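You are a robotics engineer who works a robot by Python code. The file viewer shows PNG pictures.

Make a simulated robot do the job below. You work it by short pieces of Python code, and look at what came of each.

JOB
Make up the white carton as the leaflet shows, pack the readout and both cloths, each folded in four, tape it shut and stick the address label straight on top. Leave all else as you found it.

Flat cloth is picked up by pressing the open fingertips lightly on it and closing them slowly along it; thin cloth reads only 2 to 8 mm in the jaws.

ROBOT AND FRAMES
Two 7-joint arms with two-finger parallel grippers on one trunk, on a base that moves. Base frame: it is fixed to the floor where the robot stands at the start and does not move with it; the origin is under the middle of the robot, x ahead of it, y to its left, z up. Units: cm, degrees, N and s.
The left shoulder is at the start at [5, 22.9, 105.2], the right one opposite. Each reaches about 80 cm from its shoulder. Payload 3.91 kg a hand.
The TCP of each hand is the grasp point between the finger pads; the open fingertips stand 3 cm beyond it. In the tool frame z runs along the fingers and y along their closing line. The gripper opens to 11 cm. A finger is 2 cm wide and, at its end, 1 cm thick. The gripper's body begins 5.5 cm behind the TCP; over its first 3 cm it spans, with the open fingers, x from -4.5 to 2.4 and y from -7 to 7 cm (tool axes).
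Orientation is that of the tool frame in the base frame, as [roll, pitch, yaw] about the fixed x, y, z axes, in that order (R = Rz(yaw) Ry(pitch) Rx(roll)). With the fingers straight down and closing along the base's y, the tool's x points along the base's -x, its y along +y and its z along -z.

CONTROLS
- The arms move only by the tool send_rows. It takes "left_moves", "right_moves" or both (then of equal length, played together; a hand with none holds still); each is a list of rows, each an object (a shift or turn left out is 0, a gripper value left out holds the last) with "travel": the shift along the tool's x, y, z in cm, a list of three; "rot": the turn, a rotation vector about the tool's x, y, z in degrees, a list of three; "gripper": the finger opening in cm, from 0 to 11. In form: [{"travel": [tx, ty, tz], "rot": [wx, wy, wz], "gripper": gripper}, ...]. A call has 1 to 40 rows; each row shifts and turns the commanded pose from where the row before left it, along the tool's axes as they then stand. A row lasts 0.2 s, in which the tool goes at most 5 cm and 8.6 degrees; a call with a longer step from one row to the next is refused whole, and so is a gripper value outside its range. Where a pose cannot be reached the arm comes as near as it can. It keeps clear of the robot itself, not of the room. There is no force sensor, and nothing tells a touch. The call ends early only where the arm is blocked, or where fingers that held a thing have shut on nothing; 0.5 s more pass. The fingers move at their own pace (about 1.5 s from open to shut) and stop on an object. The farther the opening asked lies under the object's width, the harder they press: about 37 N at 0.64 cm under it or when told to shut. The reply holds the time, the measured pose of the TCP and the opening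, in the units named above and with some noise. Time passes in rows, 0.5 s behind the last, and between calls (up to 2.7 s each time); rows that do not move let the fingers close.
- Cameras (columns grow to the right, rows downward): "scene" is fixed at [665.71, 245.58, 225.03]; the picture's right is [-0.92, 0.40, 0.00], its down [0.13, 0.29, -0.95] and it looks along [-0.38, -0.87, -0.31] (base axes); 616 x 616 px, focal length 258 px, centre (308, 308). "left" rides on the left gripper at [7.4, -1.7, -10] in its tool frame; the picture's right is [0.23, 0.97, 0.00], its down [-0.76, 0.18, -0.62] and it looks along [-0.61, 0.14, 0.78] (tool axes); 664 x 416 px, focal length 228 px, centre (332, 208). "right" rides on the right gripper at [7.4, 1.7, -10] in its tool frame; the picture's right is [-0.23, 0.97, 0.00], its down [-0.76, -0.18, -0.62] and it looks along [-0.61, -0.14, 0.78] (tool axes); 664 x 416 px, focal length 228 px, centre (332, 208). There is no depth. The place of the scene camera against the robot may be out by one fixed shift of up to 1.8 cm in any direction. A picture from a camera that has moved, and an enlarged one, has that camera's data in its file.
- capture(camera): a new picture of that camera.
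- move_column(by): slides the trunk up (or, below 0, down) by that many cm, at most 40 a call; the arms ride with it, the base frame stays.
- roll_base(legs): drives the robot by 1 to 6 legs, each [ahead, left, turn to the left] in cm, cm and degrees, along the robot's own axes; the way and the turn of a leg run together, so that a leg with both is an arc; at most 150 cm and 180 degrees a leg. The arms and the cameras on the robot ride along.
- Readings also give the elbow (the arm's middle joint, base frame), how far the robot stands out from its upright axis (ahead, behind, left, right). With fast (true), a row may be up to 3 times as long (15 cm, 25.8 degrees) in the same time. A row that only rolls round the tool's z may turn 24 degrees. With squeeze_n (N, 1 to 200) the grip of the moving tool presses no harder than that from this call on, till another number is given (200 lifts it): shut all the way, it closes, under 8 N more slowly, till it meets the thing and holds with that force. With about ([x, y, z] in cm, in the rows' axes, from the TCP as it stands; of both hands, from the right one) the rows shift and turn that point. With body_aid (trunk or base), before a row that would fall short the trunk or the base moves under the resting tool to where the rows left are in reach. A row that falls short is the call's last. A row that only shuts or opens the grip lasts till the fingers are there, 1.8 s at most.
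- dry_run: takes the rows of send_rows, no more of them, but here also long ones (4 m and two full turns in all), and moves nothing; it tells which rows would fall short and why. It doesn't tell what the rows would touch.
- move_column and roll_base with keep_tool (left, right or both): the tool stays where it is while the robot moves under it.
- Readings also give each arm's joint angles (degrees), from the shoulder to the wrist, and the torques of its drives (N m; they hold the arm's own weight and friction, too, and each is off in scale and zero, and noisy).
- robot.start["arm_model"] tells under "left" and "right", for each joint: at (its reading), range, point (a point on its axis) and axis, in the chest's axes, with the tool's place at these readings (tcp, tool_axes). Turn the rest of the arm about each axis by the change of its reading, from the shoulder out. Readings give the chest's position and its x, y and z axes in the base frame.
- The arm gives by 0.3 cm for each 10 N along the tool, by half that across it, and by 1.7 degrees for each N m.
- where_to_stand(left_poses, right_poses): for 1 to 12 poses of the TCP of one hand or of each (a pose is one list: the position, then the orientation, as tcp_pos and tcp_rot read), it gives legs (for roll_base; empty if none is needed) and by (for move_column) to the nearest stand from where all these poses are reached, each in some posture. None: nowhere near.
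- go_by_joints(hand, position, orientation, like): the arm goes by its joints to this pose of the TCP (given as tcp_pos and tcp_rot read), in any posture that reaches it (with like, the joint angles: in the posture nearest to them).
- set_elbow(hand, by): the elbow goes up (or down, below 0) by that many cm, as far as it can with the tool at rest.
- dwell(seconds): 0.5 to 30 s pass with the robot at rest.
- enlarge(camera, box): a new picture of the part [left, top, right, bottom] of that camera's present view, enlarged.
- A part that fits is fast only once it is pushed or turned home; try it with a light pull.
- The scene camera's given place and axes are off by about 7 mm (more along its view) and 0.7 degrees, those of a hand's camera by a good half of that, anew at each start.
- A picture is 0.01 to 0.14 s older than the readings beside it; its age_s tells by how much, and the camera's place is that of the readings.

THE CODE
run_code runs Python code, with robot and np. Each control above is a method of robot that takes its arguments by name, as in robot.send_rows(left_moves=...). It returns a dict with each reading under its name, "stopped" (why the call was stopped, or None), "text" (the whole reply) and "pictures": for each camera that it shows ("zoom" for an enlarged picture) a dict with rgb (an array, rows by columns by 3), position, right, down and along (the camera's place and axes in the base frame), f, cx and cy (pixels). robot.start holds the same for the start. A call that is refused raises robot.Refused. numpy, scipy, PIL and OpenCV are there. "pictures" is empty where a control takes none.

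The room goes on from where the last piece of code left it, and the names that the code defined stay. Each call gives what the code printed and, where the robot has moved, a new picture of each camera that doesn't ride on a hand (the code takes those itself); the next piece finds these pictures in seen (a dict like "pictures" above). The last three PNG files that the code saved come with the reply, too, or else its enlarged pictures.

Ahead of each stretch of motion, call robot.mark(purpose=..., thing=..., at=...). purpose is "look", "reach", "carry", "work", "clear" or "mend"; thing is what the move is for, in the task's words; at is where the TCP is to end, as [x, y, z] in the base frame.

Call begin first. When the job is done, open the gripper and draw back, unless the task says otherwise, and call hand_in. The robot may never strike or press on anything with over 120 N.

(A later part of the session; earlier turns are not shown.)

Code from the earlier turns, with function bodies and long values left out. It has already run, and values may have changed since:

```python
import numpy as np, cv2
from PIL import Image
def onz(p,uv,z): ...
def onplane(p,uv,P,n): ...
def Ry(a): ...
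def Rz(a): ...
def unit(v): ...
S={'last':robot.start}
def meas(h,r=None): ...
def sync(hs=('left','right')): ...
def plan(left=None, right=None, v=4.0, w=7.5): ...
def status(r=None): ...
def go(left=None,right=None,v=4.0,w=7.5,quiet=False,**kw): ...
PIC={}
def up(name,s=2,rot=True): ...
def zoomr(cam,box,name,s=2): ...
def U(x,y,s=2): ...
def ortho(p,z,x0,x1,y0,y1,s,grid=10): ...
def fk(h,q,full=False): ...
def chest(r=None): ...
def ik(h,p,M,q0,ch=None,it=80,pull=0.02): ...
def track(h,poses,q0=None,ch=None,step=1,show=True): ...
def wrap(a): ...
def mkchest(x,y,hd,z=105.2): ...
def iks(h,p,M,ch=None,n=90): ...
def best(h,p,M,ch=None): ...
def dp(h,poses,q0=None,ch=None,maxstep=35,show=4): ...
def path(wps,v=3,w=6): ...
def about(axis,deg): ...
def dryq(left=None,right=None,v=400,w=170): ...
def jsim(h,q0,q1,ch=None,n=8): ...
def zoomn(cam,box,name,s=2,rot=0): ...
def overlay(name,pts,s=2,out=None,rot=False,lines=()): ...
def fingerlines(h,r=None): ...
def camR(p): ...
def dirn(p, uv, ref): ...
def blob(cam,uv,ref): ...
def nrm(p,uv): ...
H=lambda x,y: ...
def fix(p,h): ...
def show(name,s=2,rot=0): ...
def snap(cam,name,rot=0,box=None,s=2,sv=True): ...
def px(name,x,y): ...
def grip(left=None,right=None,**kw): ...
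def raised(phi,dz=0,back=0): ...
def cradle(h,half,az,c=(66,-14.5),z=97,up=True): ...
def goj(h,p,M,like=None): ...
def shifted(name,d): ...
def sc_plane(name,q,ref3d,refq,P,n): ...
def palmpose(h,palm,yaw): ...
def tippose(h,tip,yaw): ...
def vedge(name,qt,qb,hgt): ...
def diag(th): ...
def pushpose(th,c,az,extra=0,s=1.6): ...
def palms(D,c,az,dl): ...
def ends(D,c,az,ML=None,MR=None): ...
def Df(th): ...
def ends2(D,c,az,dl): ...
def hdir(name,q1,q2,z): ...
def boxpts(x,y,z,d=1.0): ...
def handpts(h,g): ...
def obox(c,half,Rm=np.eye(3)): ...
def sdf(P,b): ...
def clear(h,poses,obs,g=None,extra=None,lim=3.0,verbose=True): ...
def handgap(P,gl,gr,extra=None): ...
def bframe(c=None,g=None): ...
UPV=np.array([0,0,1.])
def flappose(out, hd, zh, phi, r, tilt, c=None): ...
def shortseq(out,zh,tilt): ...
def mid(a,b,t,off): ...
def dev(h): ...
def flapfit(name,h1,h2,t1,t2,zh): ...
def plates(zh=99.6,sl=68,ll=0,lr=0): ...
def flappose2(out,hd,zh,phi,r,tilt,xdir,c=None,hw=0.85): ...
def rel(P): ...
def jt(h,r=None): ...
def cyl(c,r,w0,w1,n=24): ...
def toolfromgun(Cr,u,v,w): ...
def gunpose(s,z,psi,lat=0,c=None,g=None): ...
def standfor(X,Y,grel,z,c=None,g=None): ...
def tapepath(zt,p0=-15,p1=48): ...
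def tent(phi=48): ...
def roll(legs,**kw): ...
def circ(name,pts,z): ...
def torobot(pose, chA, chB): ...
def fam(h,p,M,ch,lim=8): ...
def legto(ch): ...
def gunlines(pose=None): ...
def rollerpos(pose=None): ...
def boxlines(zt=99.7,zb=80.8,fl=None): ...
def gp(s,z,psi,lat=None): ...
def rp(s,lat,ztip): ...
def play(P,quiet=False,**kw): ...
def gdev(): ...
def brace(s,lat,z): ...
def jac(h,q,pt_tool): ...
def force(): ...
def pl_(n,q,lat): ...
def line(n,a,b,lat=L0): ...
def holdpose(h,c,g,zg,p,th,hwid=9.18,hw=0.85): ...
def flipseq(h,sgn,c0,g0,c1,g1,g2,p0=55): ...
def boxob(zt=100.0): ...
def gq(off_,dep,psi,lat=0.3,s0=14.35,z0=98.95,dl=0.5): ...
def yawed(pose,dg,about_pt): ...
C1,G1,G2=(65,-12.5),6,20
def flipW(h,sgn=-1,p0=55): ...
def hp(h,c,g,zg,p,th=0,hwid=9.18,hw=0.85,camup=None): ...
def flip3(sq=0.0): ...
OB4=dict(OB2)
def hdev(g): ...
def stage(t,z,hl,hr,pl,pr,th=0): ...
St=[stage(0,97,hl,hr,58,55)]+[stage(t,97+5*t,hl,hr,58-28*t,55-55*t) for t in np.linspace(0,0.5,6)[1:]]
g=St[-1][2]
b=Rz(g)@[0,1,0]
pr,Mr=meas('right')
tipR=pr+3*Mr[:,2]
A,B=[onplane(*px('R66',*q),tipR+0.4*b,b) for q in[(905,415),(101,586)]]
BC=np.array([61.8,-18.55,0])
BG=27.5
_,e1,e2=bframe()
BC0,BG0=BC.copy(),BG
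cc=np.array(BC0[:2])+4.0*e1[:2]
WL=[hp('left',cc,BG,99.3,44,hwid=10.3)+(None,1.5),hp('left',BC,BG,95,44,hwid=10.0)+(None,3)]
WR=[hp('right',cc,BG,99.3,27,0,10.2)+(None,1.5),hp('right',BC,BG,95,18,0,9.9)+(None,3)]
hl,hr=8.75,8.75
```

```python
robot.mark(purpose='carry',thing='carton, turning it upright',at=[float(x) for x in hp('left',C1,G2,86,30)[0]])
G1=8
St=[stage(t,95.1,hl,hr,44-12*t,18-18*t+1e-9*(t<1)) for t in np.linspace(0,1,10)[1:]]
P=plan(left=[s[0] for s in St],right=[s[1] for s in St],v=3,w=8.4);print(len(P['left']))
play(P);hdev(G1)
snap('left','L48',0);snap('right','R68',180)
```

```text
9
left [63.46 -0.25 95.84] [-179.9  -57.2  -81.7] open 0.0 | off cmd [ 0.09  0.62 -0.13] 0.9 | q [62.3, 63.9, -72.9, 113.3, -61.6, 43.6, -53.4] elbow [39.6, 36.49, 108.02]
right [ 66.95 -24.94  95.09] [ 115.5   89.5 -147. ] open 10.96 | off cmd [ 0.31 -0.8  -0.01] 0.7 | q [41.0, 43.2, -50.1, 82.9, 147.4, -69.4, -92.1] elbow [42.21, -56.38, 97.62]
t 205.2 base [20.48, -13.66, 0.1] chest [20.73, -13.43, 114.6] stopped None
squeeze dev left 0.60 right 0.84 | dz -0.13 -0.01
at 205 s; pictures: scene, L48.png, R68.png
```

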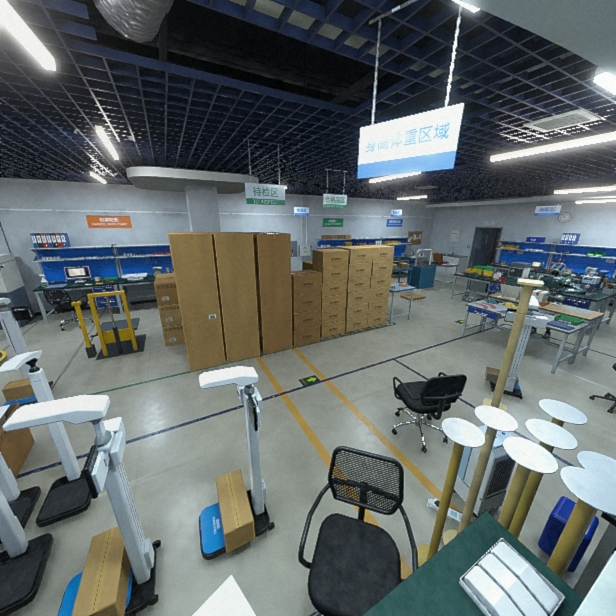

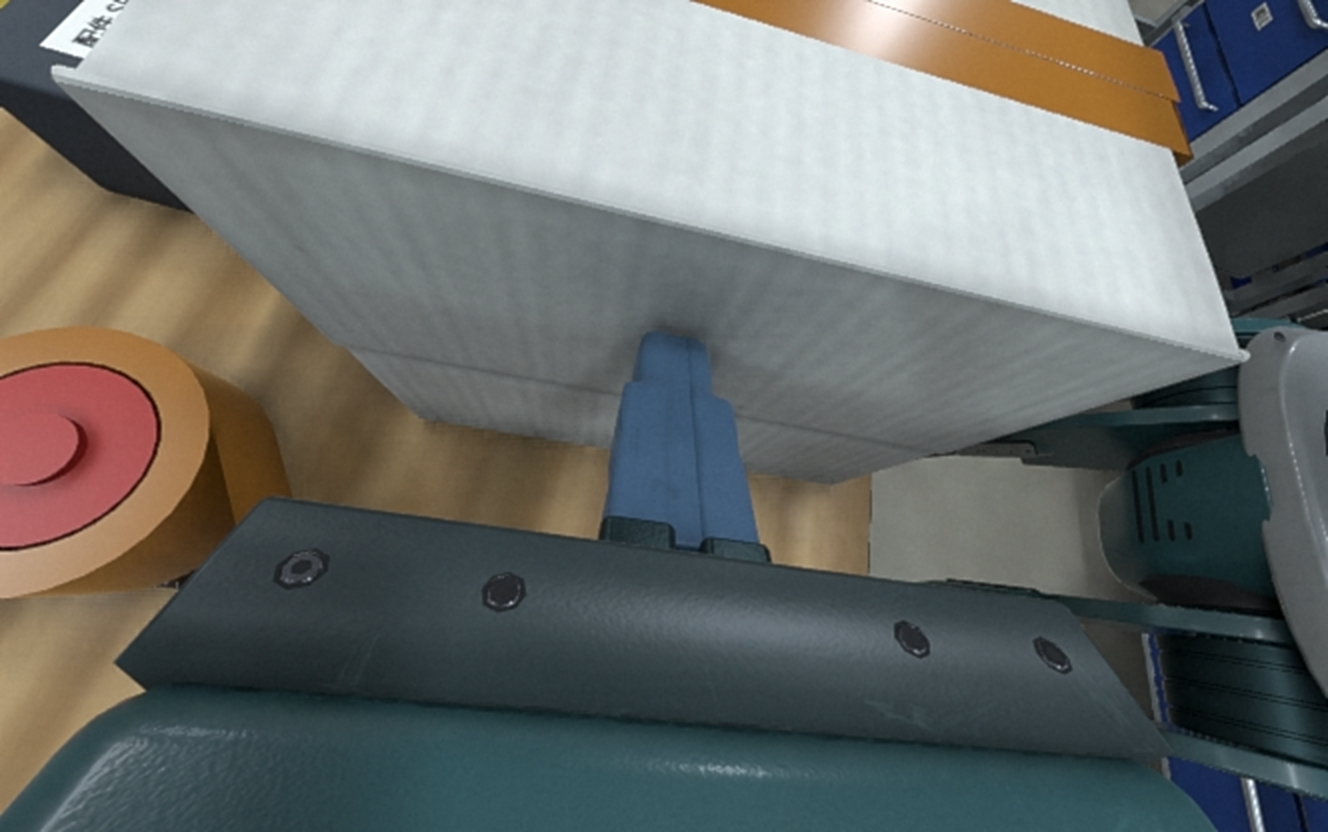

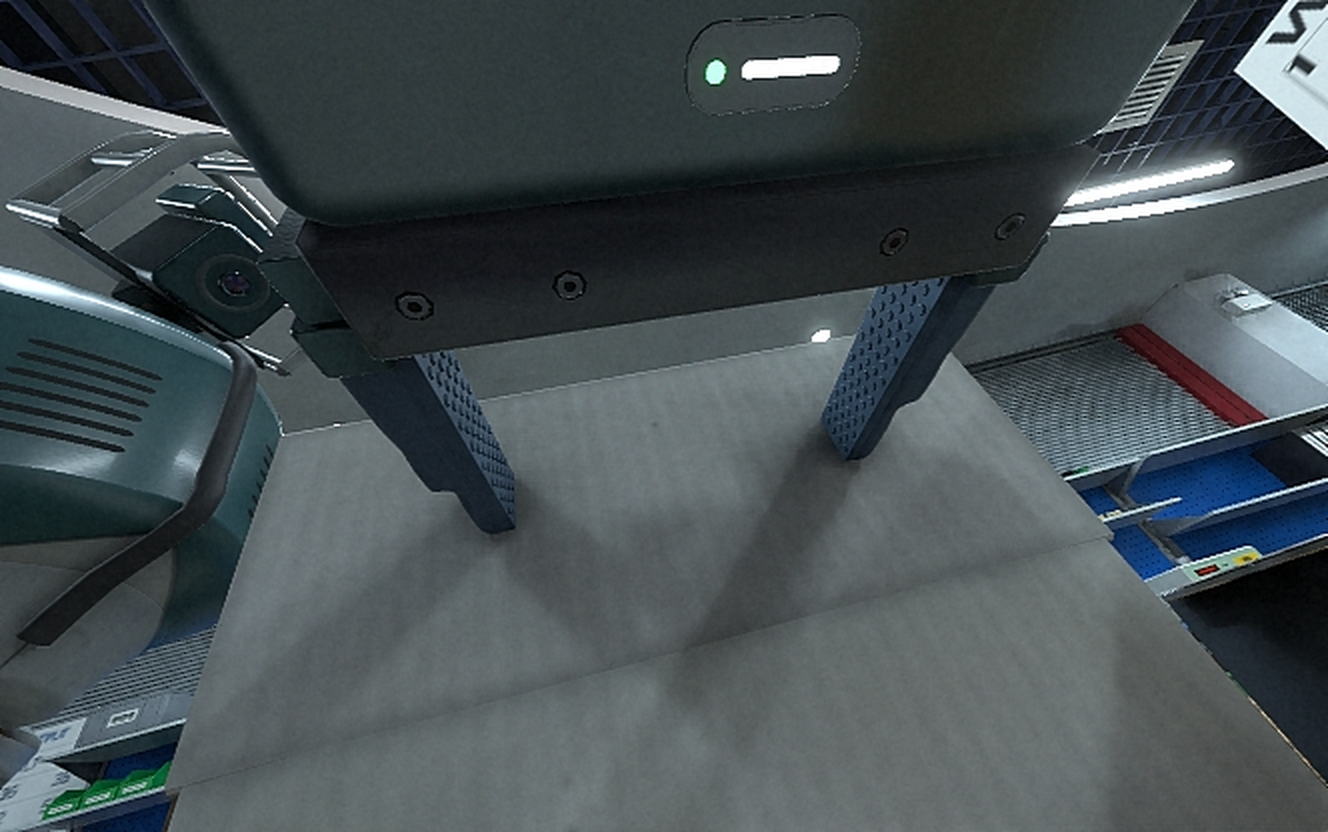

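```python
zf=102.3
s_=stage(1,zf,hl,hr,32,0)
go(left=[s_[0]],right=[s_[1]],v=1.3);hdev(G1)
snap('right','R69',180,sv=False);snap('left','L49',0,sv=False)
Image.fromarray(np.vstack([np.hstack([PIC[a]['rgb'],PIC[b]['rgb']]) for a,b in(('R68','R69'),('L48','L49'))]).astype(np.uint8)).save('cmp.png')
R=[stage(1,zf,hl,hr,32,0,th)[1] for th in(60,120,180)]
dryq(right=R+[hp('right',C1,G1,86,25,180,hr)+(None,)],v=3,w=8)
```

```text
left [ 63.44  -0.18 103.06] [-179.8  -57.1  -81.7] open 0.0 | off cmd [ 0.07  0.69 -0.11] 1.0 | q [72.1, 65.2, -70.9, 115.7, -59.1, 49.3, -44.8] elbow [39.89, 36.81, 110.57]
right [ 66.93 -24.88 102.26] [ 162.    89.7 -100.6] open 10.96 | off cmd [ 0.29 -0.74 -0.04] 0.7 | q [44.4, 45.2, -44.8, 90.2, 145.7, -67.4, -81.0] elbow [42.71, -57.3, 99.18]
t 206.8 base [20.48, -13.66, 0.1] chest [20.75, -13.41, 114.5] stopped None
squeeze dev left 0.67 right 0.78 | dz -0.11 -0.04
DRY: every row is in reach
at 207 s; pictures: scene, cmp.png
```

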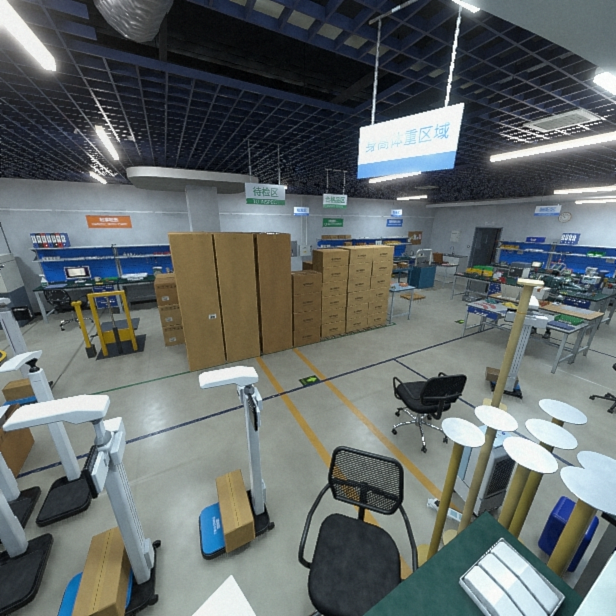

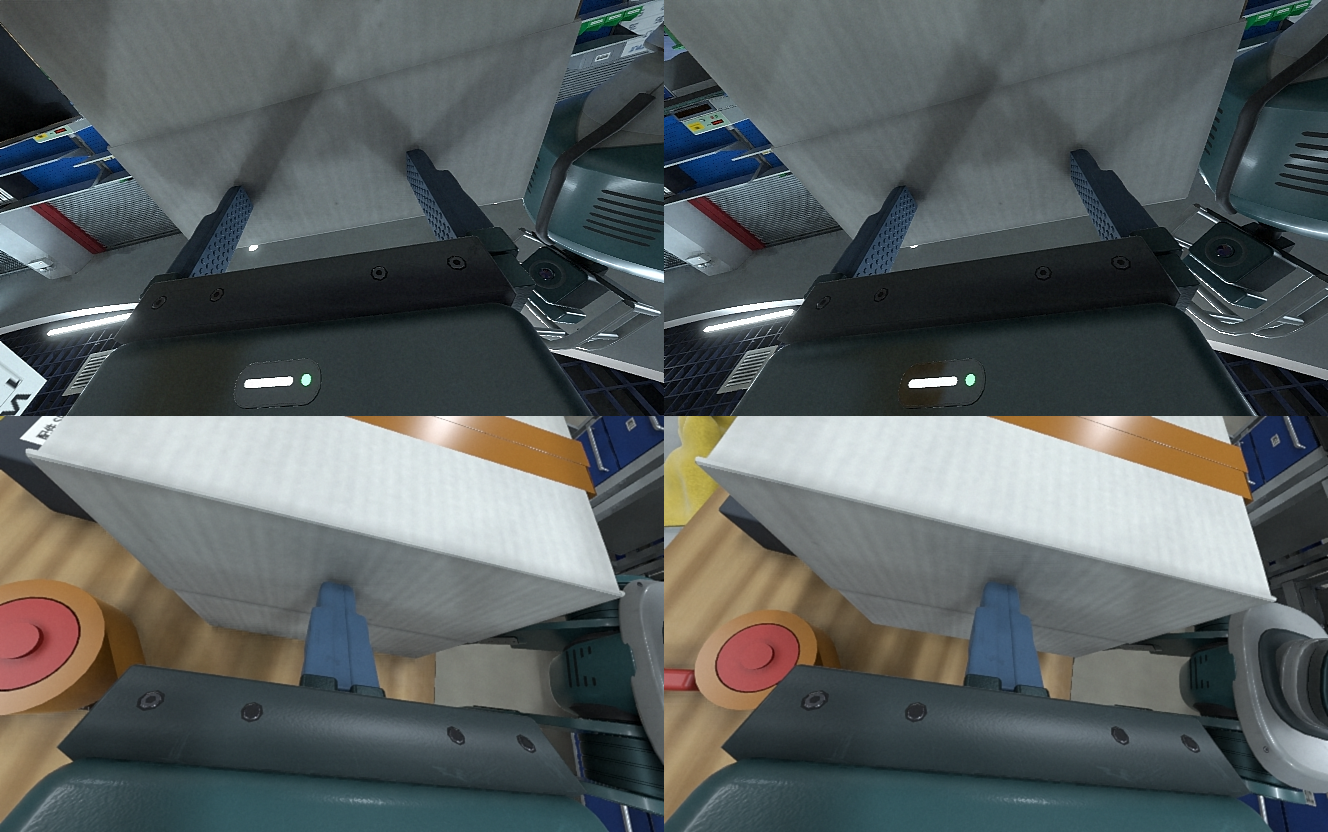

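```python
go(right=R,w=12.1);hdev(G1)
snap('right','R70',0);snap('left','L50',0);snap('scene','S29',0,box=[520,275,570,325],s=1)
```

```text
left [ 63.43  -0.2  103.07] [-179.8  -57.2  -81.7] open 0.0 | off cmd [ 0.06  0.67 -0.1 ] 0.9 | q [72.1, 65.2, -70.9, 115.7, -59.0, 49.3, -44.9] elbow [39.89, 36.81, 110.57]
right [ 66.99 -24.91 102.22] [-17.5 -89.9 -65.2] open 10.96 | off cmd [ 0.35 -0.77 -0.08] 0.7 | q [44.5, 45.3, -45.3, 90.1, 146.4, -67.1, 98.2] elbow [42.69, -57.38, 99.19]
t 210.2 base [20.48, -13.66, 0.1] chest [20.75, -13.41, 114.52] stopped None
squeeze dev left 0.65 right 0.82 | dz -0.10 -0.08
at 210 s; pictures: scene, R70.png, L50.png, S29.png
```

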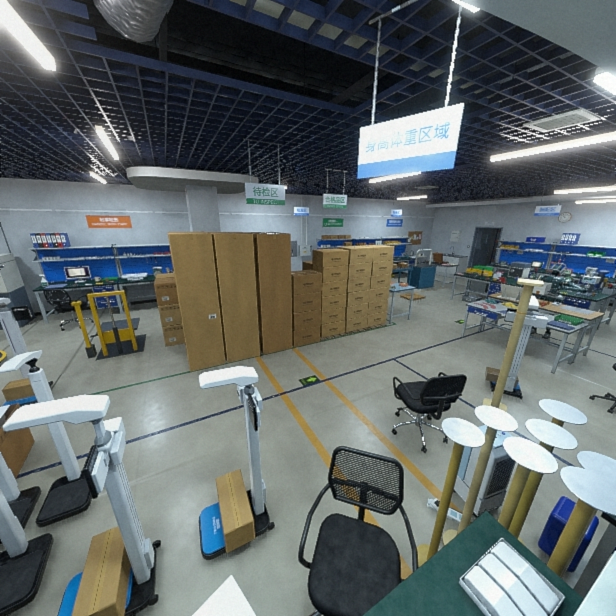

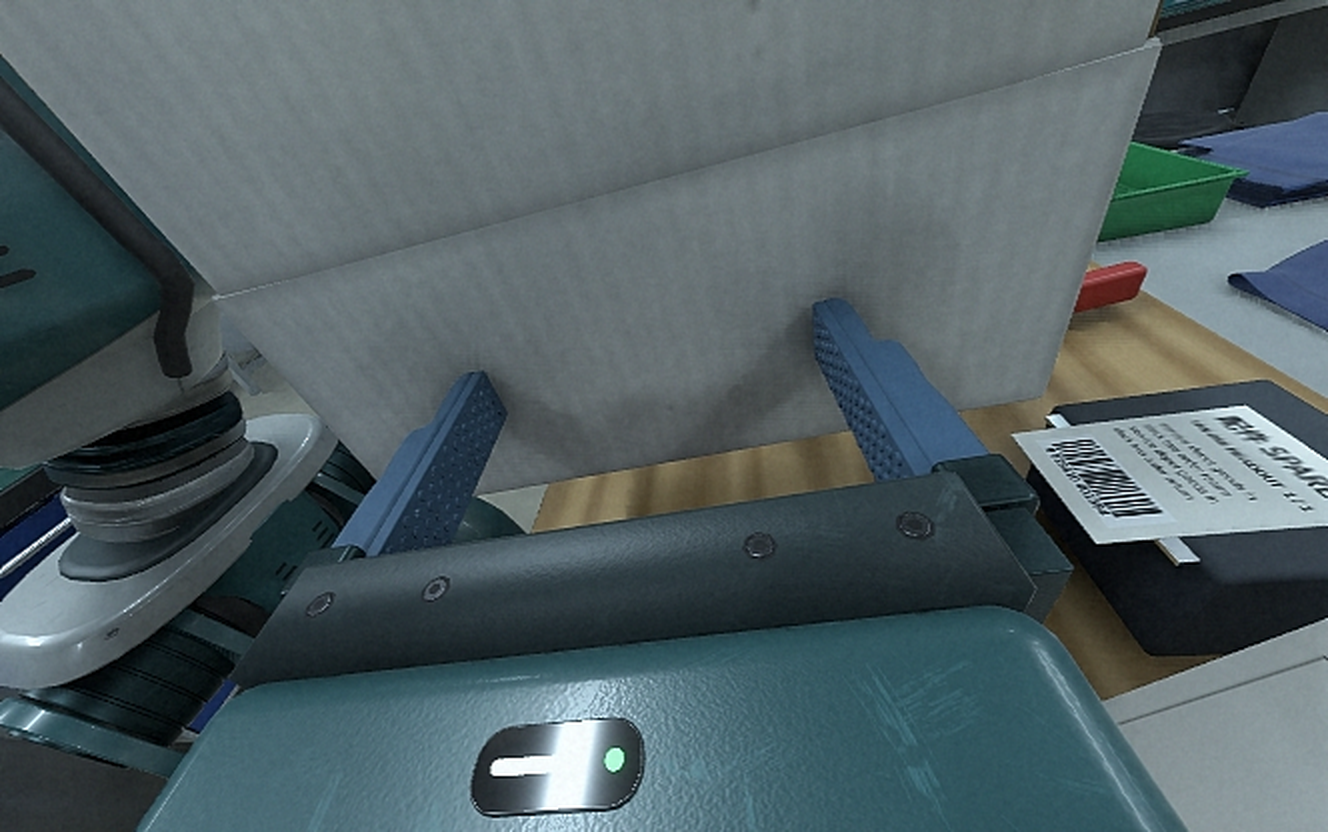

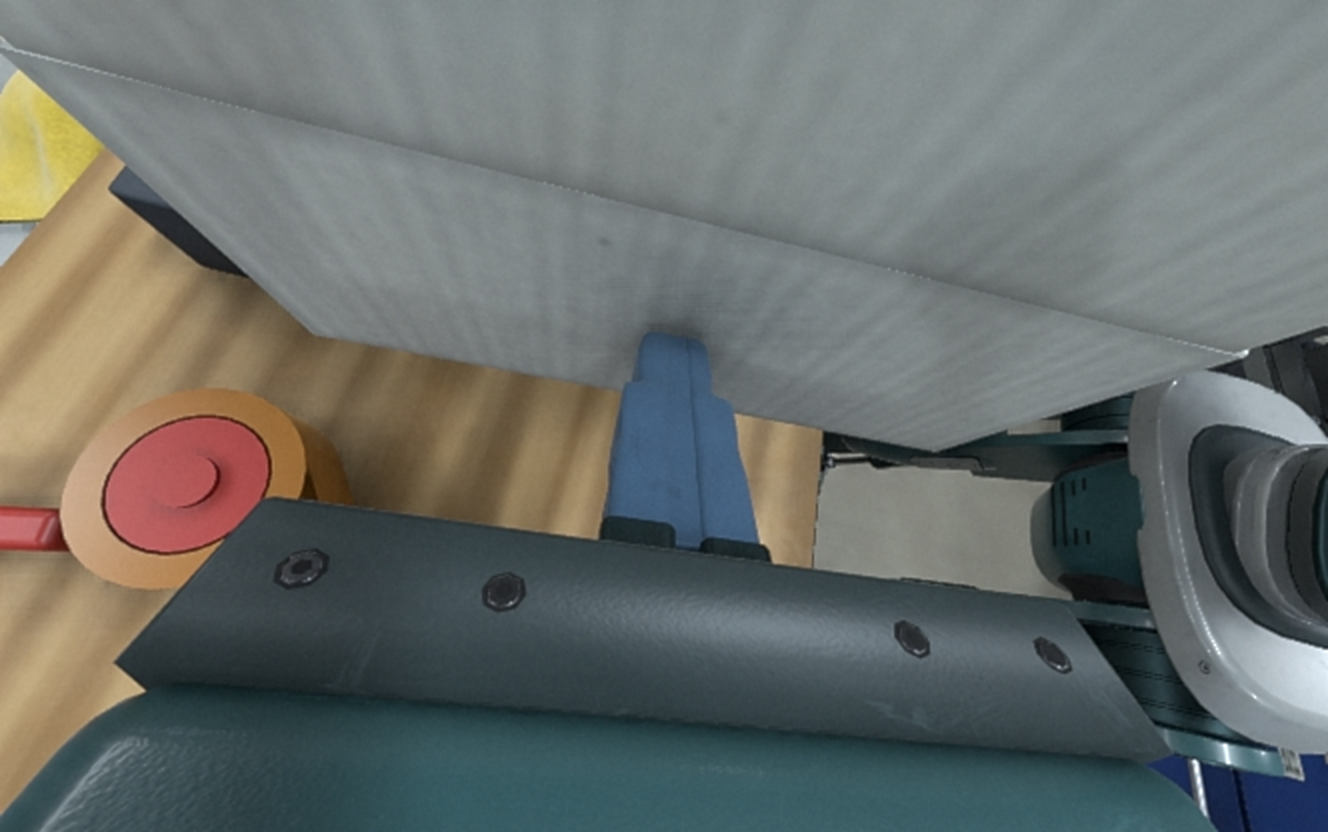

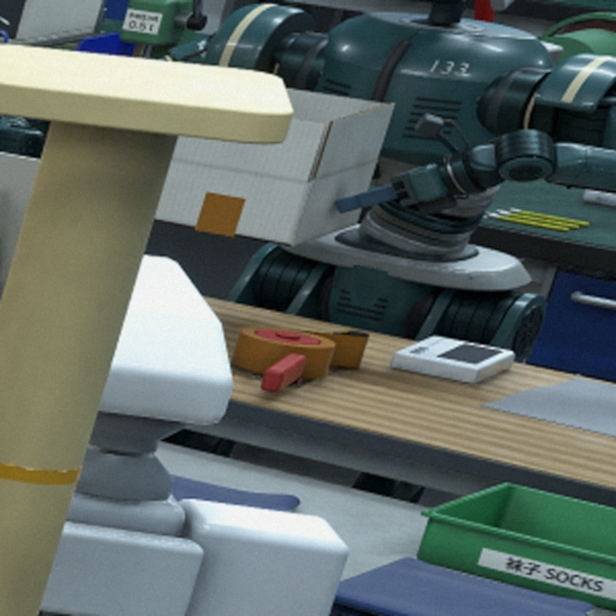

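```python
b=Rz(G1)@[0,1,0];a=Rz(G1)@[1,0,0]
pl,Ml=meas('left');cl=pl+3*Ml[:,2]+0.85*Ml[:,0];pr,Mr=meas('right');cr=pr+3*Mr[:,2]
print(cl,cr)
for q in[(313,335),(932,450),(1245,354),(2,45)]: X=onplane(*px('L50',*q),cl,b);print('L',np.round([(X-cl)@a,X[2]],2))
for q in[(1042,398),(480,497),(1160,43),(214,297)]: X=onplane(*px('R70',*q),cr,b);print('R',np.round([(X-cr)@a,X[2]],2))
G2=20
def down(t,zend=86.6):
    g=G1+(G2-G1)*t;z=zf+(zend-zf)*t
    return hp('left',C1,g,z,32,hwid=hl)+(None,),hp('right',C1,g,z,max(1e-3,22*t),180,hr)+(None,)
St=[down(t) for t in np.linspace(0,1,13)[1:]]
dryq(left=[s[0] for s in St],right=[s[1] for s in St],v=3,w=8)
clear('left',[s[0] for s in St],OB4,g=0);clear('right',[s[1] for s in St],OB4,g=11)
```

```text
[ 63.87  -3.15 102.16] [ 66.61 -21.93 102.22]
L [12.7 97.3]
L [-12.51  97.27]
L [-12.85 107.08]
L [ 12.37 107.32]
R [13.8  97.41]
R [-8.57 97.28]
R [ 13.6  107.78]
R [-12.2 107.5]
DRY: every row is in reach
left clearance all > 3 of 12
right clearance all > 3 of 12
at 210 s; pictures: scene
```

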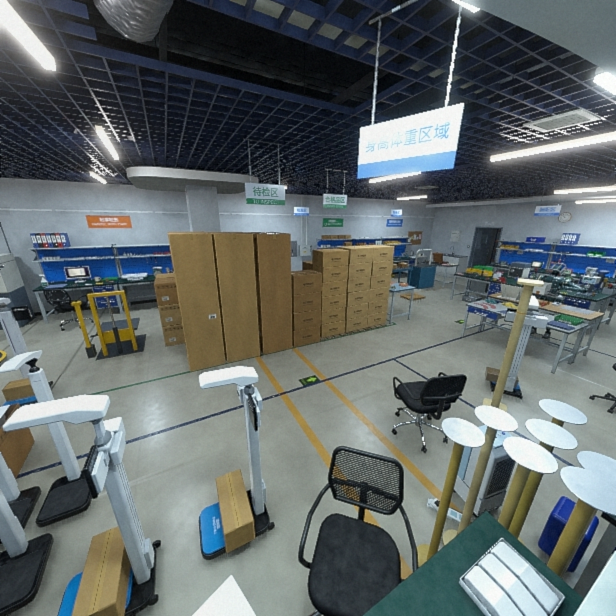

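```python
St=[down(t,86.8) for t in np.linspace(0,1,13)[1:]]+[down(1,85.7)]
robot.mark(purpose='carry',thing='carton, setting it down upright',at=[float(x) for x in St[-1][0][0]])
go(left=[s[0] for s in St],right=[s[1] for s in St],v=3,w=8);hdev(G2)
snap('right','R71',0);snap('left','L51',0);snap('scene','S30',0,box=[520,275,570,325],s=1)
```

```text
left [60.89 -0.88 86.46] [-179.8  -57.2  -69.8] open 0.0 | off cmd [-0.09  0.58 -0.11] 0.9 | q [55.2, 65.1, -85.5, 118.1, -82.2, 20.2, -39.9] elbow [37.99, 36.82, 106.18]
right [ 69.52 -24.4   86.93] [179.7 -67.6 109.5] open 10.96 | off cmd [ 0.47 -0.76  0.04] 0.9 | q [51.5, 32.7, -57.9, 64.3, 125.9, -83.0, 86.0] elbow [47.5, -51.59, 98.5]
t 213.3 base [20.48, -13.66, 0.1] chest [20.74, -13.41, 114.51] stopped None
squeeze dev left 0.58 right 0.88 | dz -0.11 0.04
at 213 s; pictures: scene, R71.png, L51.png, S30.png
```

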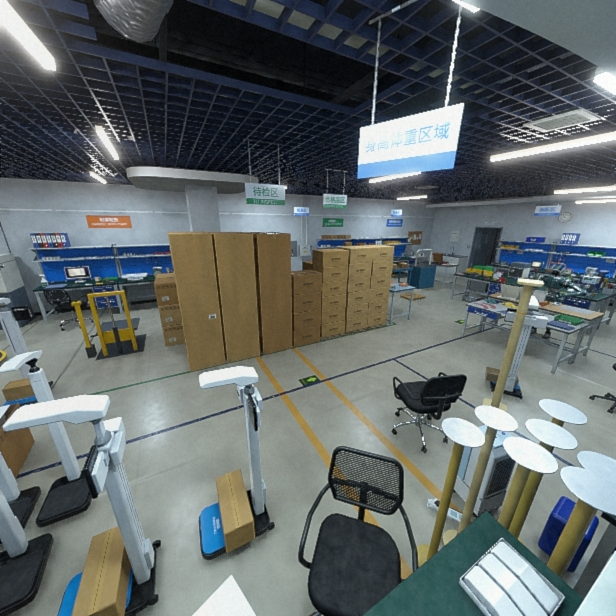

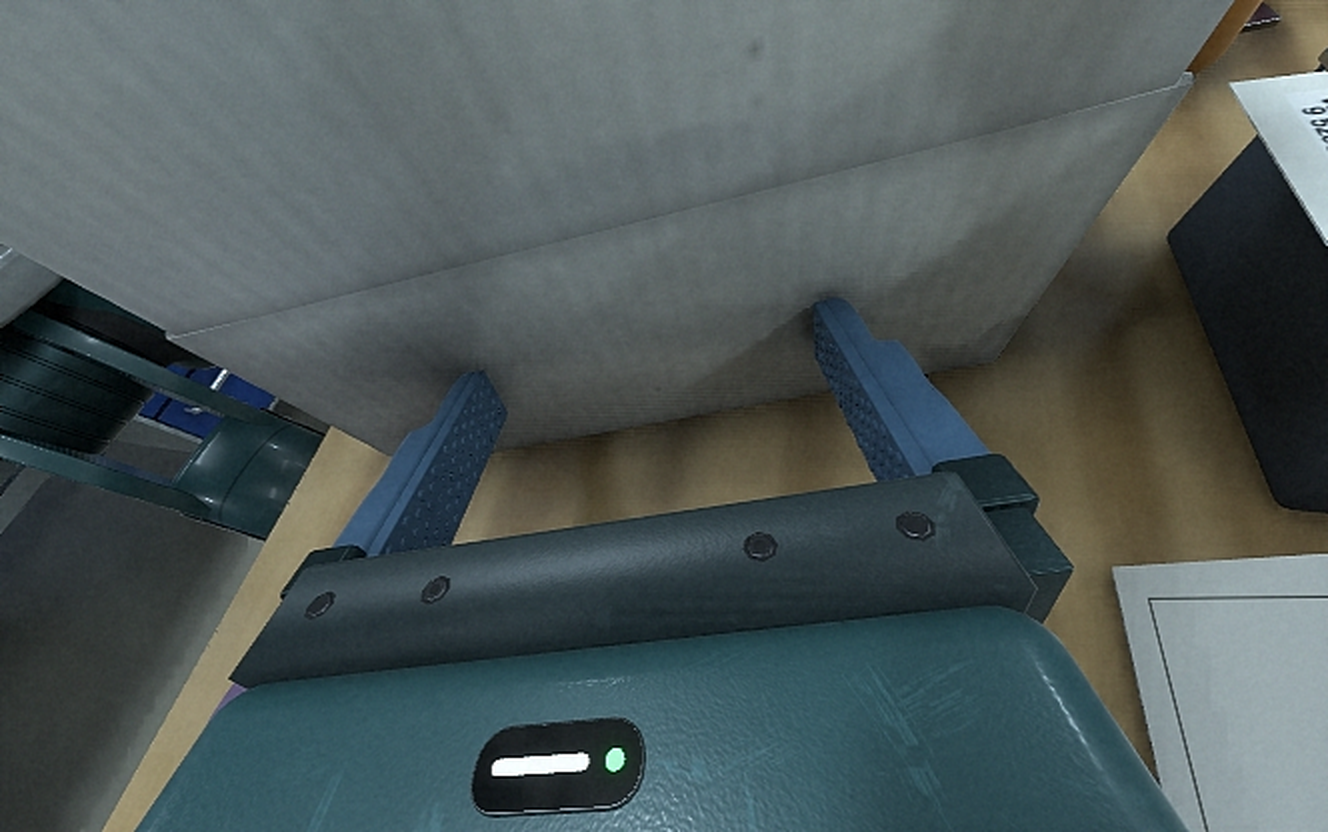

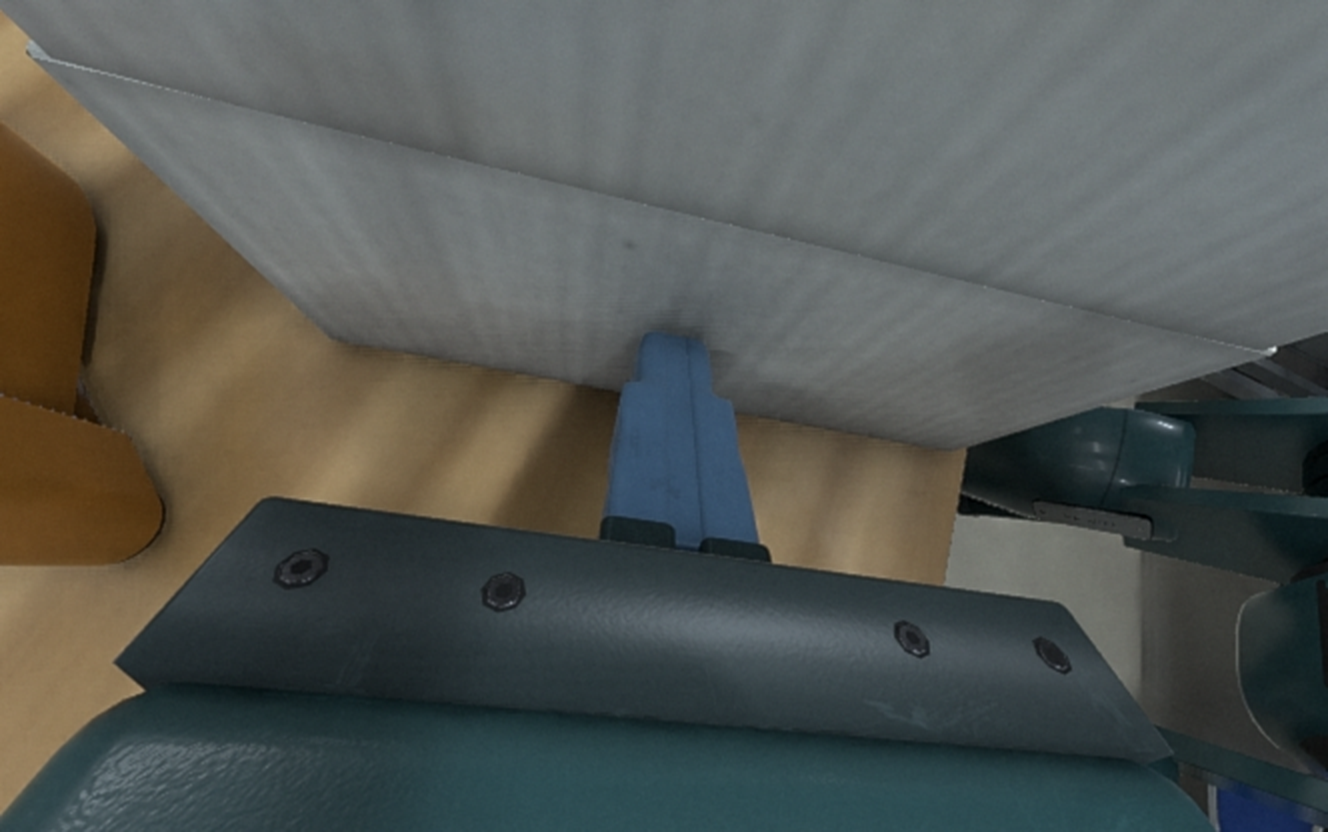

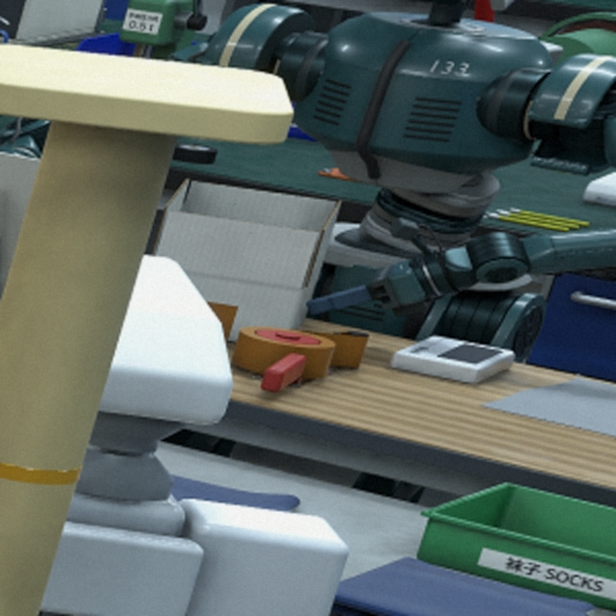

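```python
BC=np.array([64.5,-12.7,0]);BG=20.;_,e1,e2=bframe()
def vert(yaw,lean=None,ang=0):
    # hand pointing down, camera side toward 'yaw'; 'lean': heading toward which the hand's top leans by ang
    x=Rz(yaw)@[1,0,0];M=np.stack([x,np.cross(-UPV,x),-UPV],1)
    if ang: M=about(np.cross(UPV,Rz(lean)@[1,0,0]),ang)@M
    return M
def tip(P,M): return np.array(P,float)-3*M[:,2],M
def arcpts(A,B,h,n=8):
    A,B=np.array(A,float),np.array(B,float)
    return [A+(B-A)*(1-np.cos(t))/2+UPV*h*np.sin(t) for t in np.linspace(0,np.pi,n+1)]
for bx,by,bz in((20,24,122),(20,24,114.5),(22,28,126),(17,26,118)):
  ch=mkchest(bx,by,0,bz);print('stand',bx,by,bz)
  for h,A,B,yaws in(('left',(74,59.5,81),(47.5,58.5,81),(94,-86)),('right',(76,28.5,81),(50,27.5,81),(-86,94))):
    for yaw in yaws:
        pts=arcpts(A,B,11);ps=[tip(p,vert(yaw,184,25*i/8)) for i,p in enumerate(pts)]
        for sg in(1,-1):
            Q,E,mg=iks(h,*ps[0],ch);k=np.where(np.sign(Q[:,5])==sg)[0] if len(Q) else []
            if not len(k): print(' ',h,yaw,sg,'none');continue
            import io,contextlib
            with contextlib.redirect_stdout(io.StringIO()): o=dp(h,path(ps,4,12),q0=Q[k[np.argmax(mg[k])]],ch=ch,show=0)
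            print(' ',h,yaw,sg,'no way' if not o else 'margin %.0f %s -> %s'%(min(x[2] for x in o),np.round(o[0][0]),np.round(o[-1][0])))
```

```text
stand 20 24 122
  left 94 1 margin 5 [ 68.  45. -88.  63. -98.  71. 114.] -> [ -45.   42.   11.  135. -155.   64.  119.]
  left 94 -1 margin 5 [ 68.  45. -88.  63.  82. -71. -66.] -> [-45.  42.  11. 135.  25. -64. -61.]
  left -86 1 margin 5 [ 68.  45. -88.  63. -98.  71. -66.] -> [ -45.   42.   11.  135. -155.   64.  -61.]
  left -86 -1 margin 5 [ 68.  45. -88.  63.  82. -71. 114.] -> [-45.  42.  11. 135.  25. -64. 119.]
  right -86 1 no way
  right -86 -1 margin 5 [ 70. -18. -92.  17.  80. -73. -57.] -> [  64.    5. -113.  114.   33.  -90.   25.]
  right 94 1 margin 5 [  70.  -18.  -92.   17. -100.   73.  -57.] -> [  67.    4. -116.  114. -145.   88.   28.]
  right 94 -1 margin 3 [ 69. -18. -88.  17.  76. -74. 123.] -> [  22.    9.  -77.  114.   -1. -102.  163.]
stand 20 24 114.5
  left 94 1 no way
  left 94 -1 no way
  left -86 1 no way
  left -86 -1 no way
  right -86 1 no way
  right -86 -1 margin 14 [ 77.  -9. -88.  38.  79. -82. -47.] -> [  79.    3. -111.  122.   47.  -91.   32.]
  right 94 1 margin 14 [  77.   -9.  -88.   38. -101.   82.  -47.] -> [  79.    3. -111.  122. -133.   91.   32.]
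  right 94 -1 no way
stand 22 28 126
  left 94 1 no way
  left 94 -1 margin 5 [  70.   42. -101.   67.   85.  -62.  -58.] -> [ 28.  78. -94. 132.  -1. -56.   5.]
  left -86 1 no way
  left -86 -1 margin 5 [ 64.  42. -91.  67.  79. -66. 121.] -> [-30.  69. -29. 132.   4. -56. 163.]
  right -86 1 no way
  right -86 -1 margin 18 [ 65.  -5. -90.  38.  72. -72. -48.] -> [  55.   13. -115.  116.   21.  -89.   23.]
  right 94 1 margin 12 [  65.   -5.  -90.   38. -108.   72.  -48.] -> [  67.    6. -126.  116. -152.   83.   36.]
  right 94 -1 margin 7 [ 64.  -5. -86.  38.  69. -73. 131.] -> [ 11.  17. -73. 116.  -8. -94. 159.]
stand 17 26 118
  left 94 1 margin 2 [ 73.  40. -88.  59. -96.  75. 113.] -> [ -37.   58.    3.  139. -152.   69.  136.]
  left 94 -1 margin 2 [ 73.  40. -88.  59.  84. -75. -67.] -> [-37.  58.   3. 139.  28. -69. -44.]
  left -86 1 margin 2 [ 73.  40. -88.  59. -96.  75. -67.] -> [ -37.   58.    3.  139. -152.   69.  -44.]
  left -86 -1 margin 2 [ 73.  40. -88.  59.  84. -75. 113.] -> [-37.  58.   3. 139.  28. -69. 136.]
  right -86 1 none
  right -86 -1 none
  right 94 1 none
  right 94 -1 none
at 213 s; pictures: none, as the robot has not moved
```

```python
def foldpath(A,B,yaw,lean,ang=15,h=10,ang0=0):
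    A,B=np.array(A,float),np.array(B,float)
    prof=[(0,0),(0.03,0.25),(0.12,0.6),(0.27,0.9),(0.45,1.0),(0.63,0.88),(0.8,0.6),(0.93,0.3),(1,0)]
    return [tip(A+(B-A)*t+UPV*h*u,vert(yaw,lean,ang0+(ang-ang0)*t)) for t,u in prof]
def marg(h,ps,ch,sg):
    ms=[]
    for p,M in ps:
        Q,E,mg=iks(h,p,M,ch,n=36);k=np.sign(Q[:,5])==sg if len(Q) else []
        ms.append(mg[k].max() if len(Q) and k.any() else -1)
    return min(ms)
res=[]
for bx in(18,20,22,24):
 for by in(22,27,32):
  for hd in(0,6,12):
   for bz in(116,121,126):
    ch=mkchest(bx,by,hd,bz)
    m1=marg('left',foldpath((74,59.5,81),(47.5,58.5,81),94,184)[::2],ch,1);m2=marg('right',foldpath((76,28.5,81),(50,27.5,81),-86,184)[::2],ch,-1)
    if min(m1,m2)<8: continue
    m3=marg('left',foldpath((54,60,81),(56,27,81),4,-86,20)[::2],ch,1)
    m4=marg('right',[tip((56,27,81),vert(4)),tip((58,20,103),vert(10)),tip((62,-13,103),vert(110)),tip((62,-13,82),vert(110))],ch,-1)
    res.append((round(min(m1,m2,m3)),bx,by,hd,bz,round(m1),round(m2),round(m3),round(m4)))
for r in sorted(res,reverse=True)[:14]: print(r)
```

```text
(19, 24, 22, 12, 126, 19, 29, 19, 18)
(19, 22, 22, 12, 126, 21, 29, 19, 21)
(19, 20, 22, 12, 126, 23, 25, 19, 25)
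(18, 20, 22, 12, 121, 18, 28, 18, 25)
(17, 22, 22, 6, 126, 18, 17, 23, 26)
(17, 18, 22, 12, 121, 21, 26, 17, 29)
(16, 24, 22, 6, 126, 16, 21, 19, 22)
(16, 18, 22, 12, 116, 16, 24, 18, 31)
(15, 22, 22, 12, 121, 15, 26, 19, 22)
(15, 20, 22, 6, 121, 15, 17, 24, 31)
(15, 18, 27, 6, 126, 17, 17, 15, 29)
(14, 20, 27, 6, 126, 14, 24, 16, 25)
(14, 18, 27, 6, 121, 14, 24, 16, 29)
(13, 24, 22, 12, 121, 13, 24, 20, 18)
at 213 s; pictures: none, as the robot has not moved
```

```python
robot.mark(purpose='clear',thing='carton',at=[float(x) for x in hp('left',C1,G2,86,32,hwid=12)[0]])
go(left=[hp('left',C1,G2,85.8,32,hwid=9.7)+(None,1),hp('left',C1,G2,87,32,hwid=12)+(None,)],right=[hp('right',C1,G2,85.8,22,180,9.7)+(None,1),hp('right',C1,G2,87,22,180,12)+(None,)],quiet=True)
S['last']=robot.move_column(by=7.5);sync();status()
chA=chest();chG=mkchest(20,22,12,chA[0][2])
hovL=torobot(tip((73,59.5,101),vert(94)),chA,chG);hovR=torobot(tip((74,28.5,103.5),vert(-86)),chA,chG)
print(hovL[0],hovR[0])
OB5=dict(OB4);OB5['box']=obox([BC[0],BC[1],90.3],[14,10,9.6],Rz(BG))
rA=tip(BC-14*e2+102*UPV,vert(135,-70,30));rB=tip(BC-7*e2+5*e1+104*UPV,vert(200))
lA=tip((63,4,99),vert(-45,110,30));lB=tip((72,9,101),vert(20))
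WL=[lA+(5.5,),lB+(None,),hovL+(None,)];WR=[rA+(5.5,),rB+(None,),hovR+(None,)]
P=plan(left=WL,right=WR,w=8.4);print(len(P['left']));clear('left',P['left'],OB5,g=5);clear('right',P['right'],OB5,g=9);handgap(P,5.5,9)
dryq(left=WL,right=WR)
```

```text
left [59.93  1.51 95.31] [-179.8  -57.9  -70.1] open 0.0 | off cmd [0. 0. 0.] 0.0 | q [52.5, 70.6, -81.6, 120.2, -72.3, 22.0, -50.1] elbow [35.59, 38.1, 114.9]
right [ 70.28 -26.63  95.65] [179.9 -67.9 110.2] open 10.96 | off cmd [0. 0. 0.] 0.0 | q [53.8, 33.8, -58.6, 61.3, 128.1, -86.7, 84.3] elbow [47.89, -52.09, 107.19]
t 215.8 base [20.48, -13.66, 0.1] chest [20.76, -13.43, 122.11] stopped None
[ 80.39  12.24 103.99] [ 74.93 -18.29 106.49]
23
left clearance {('finger', 'box'): (2.2, 0)} of 23
right clearance {('finger', 'box'): (1.8, 2)} of 23
hand to hand (10.5, 15)
DRY: every row is in reach
at 216 s; pictures: scene
```

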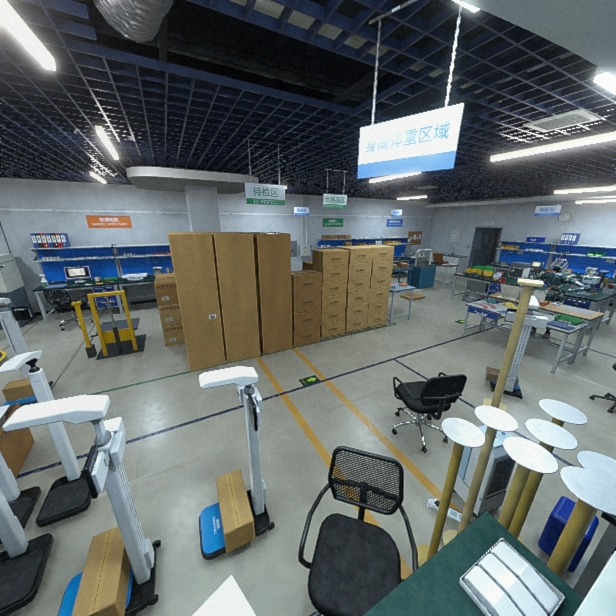

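```python
robot.mark(purpose='reach',thing='grey cloth, its far corners',at=[74.,59.5,84.])
play(P)
snap('right','R72',0);snap('left','L52',0)
```

```text
left [ 80.49  12.22 103.99] [-179.6    0.2   82.1] open 5.46 | off cmd [ 0.1  -0.02 -0.  ] 0.5 | q [89.9, 32.1, -87.7, 59.4, -90.9, 92.2, 109.4] elbow [53.1, 24.21, 121.99]
right [ 74.99 -18.34 106.53] [179.9   0.2 -97.8] open 5.52 | off cmd [ 0.06 -0.05  0.04] 0.3 | q [88.2, 13.4, -80.0, 69.0, 85.0, -98.2, -27.1] elbow [56.3, -41.59, 121.41]
t 220.7 base [20.48, -13.66, 0.1] chest [20.76, -13.43, 122.01] stopped None
at 221 s; pictures: scene, R72.png, L52.png
```

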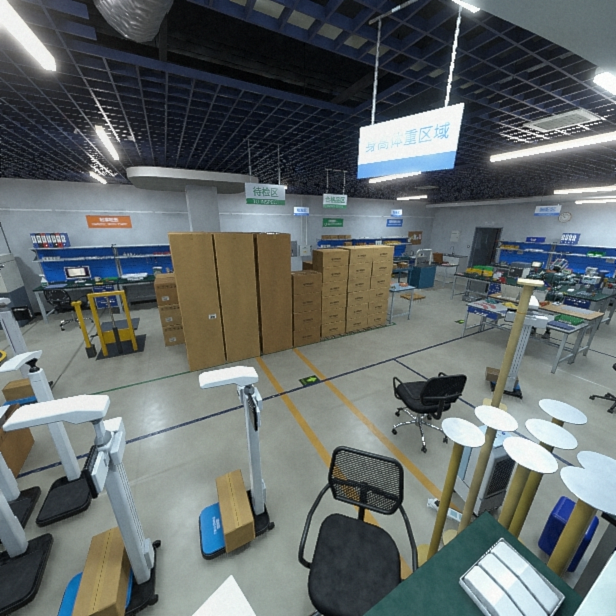

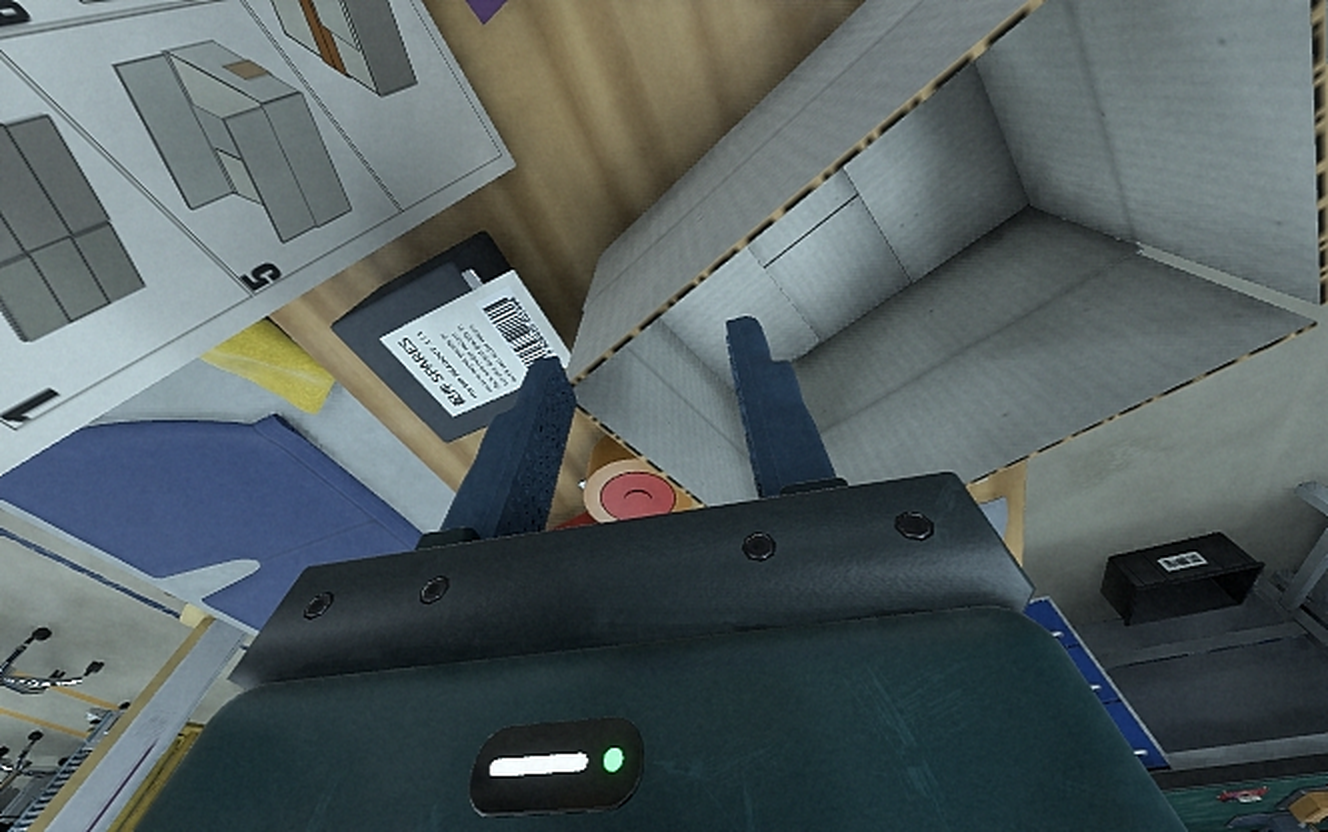

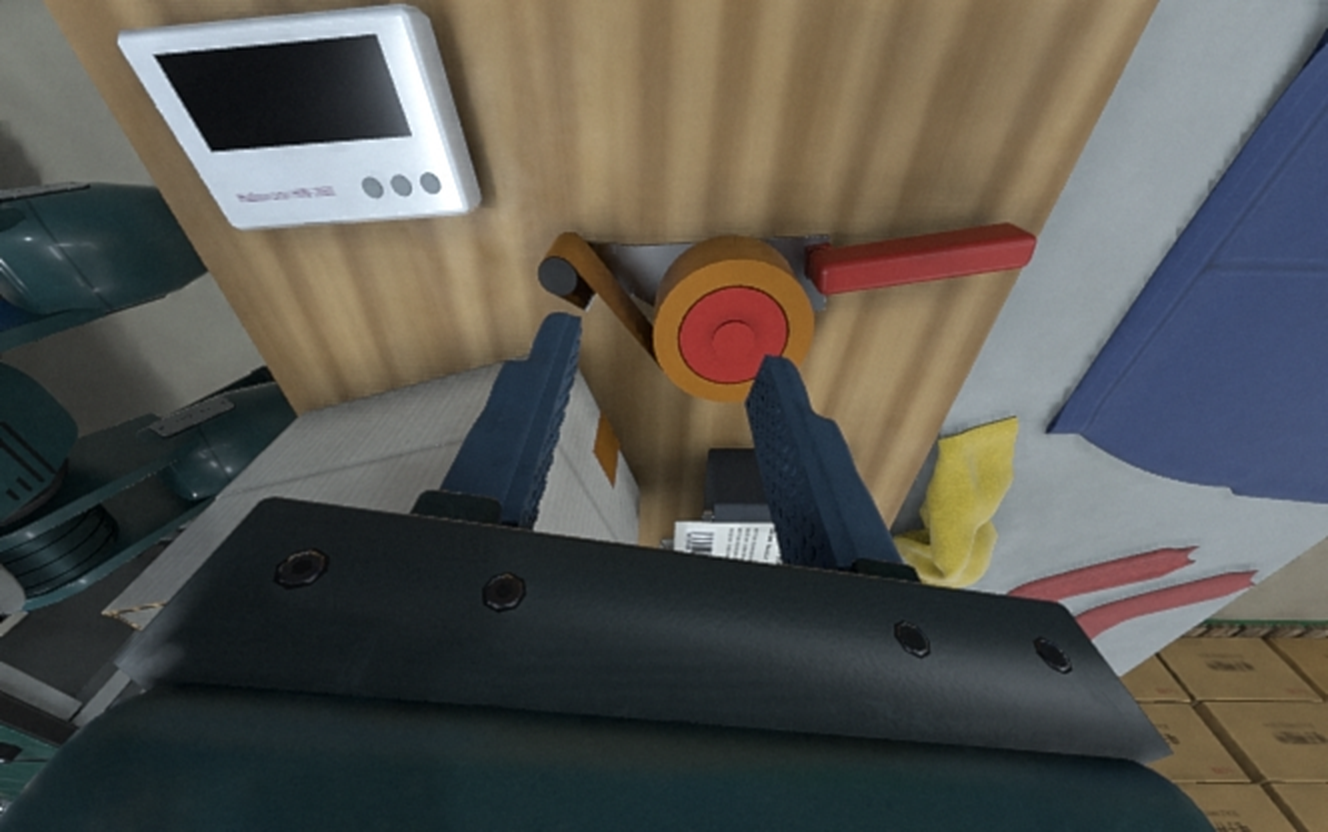

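```python
roll([legto(chG)])
snap('right','R73',0);snap('left','L53',0)
```

```text
left [ 73.12  59.26 103.96] [-179.6    0.2   93.8] open 5.46 | off cmd [0. 0. 0.] 0.0 | q [89.9, 32.2, -87.7, 59.6, -90.9, 92.2, 109.4] elbow [43.81, 65.38, 121.99]
right [ 74.05  28.18 106.54] [-180.     0.2  -86.1] open 5.52 | off cmd [0. 0. 0.] 0.0 | q [88.2, 13.6, -79.9, 69.2, 85.0, -98.2, -26.8] elbow [60.69, 1.5, 121.4]
t 224.6 base [20.06, 21.57, 11.7] chest [19.99, 21.86, 122.03] stopped None
at 225 s; pictures: scene, R73.png, L53.png
```

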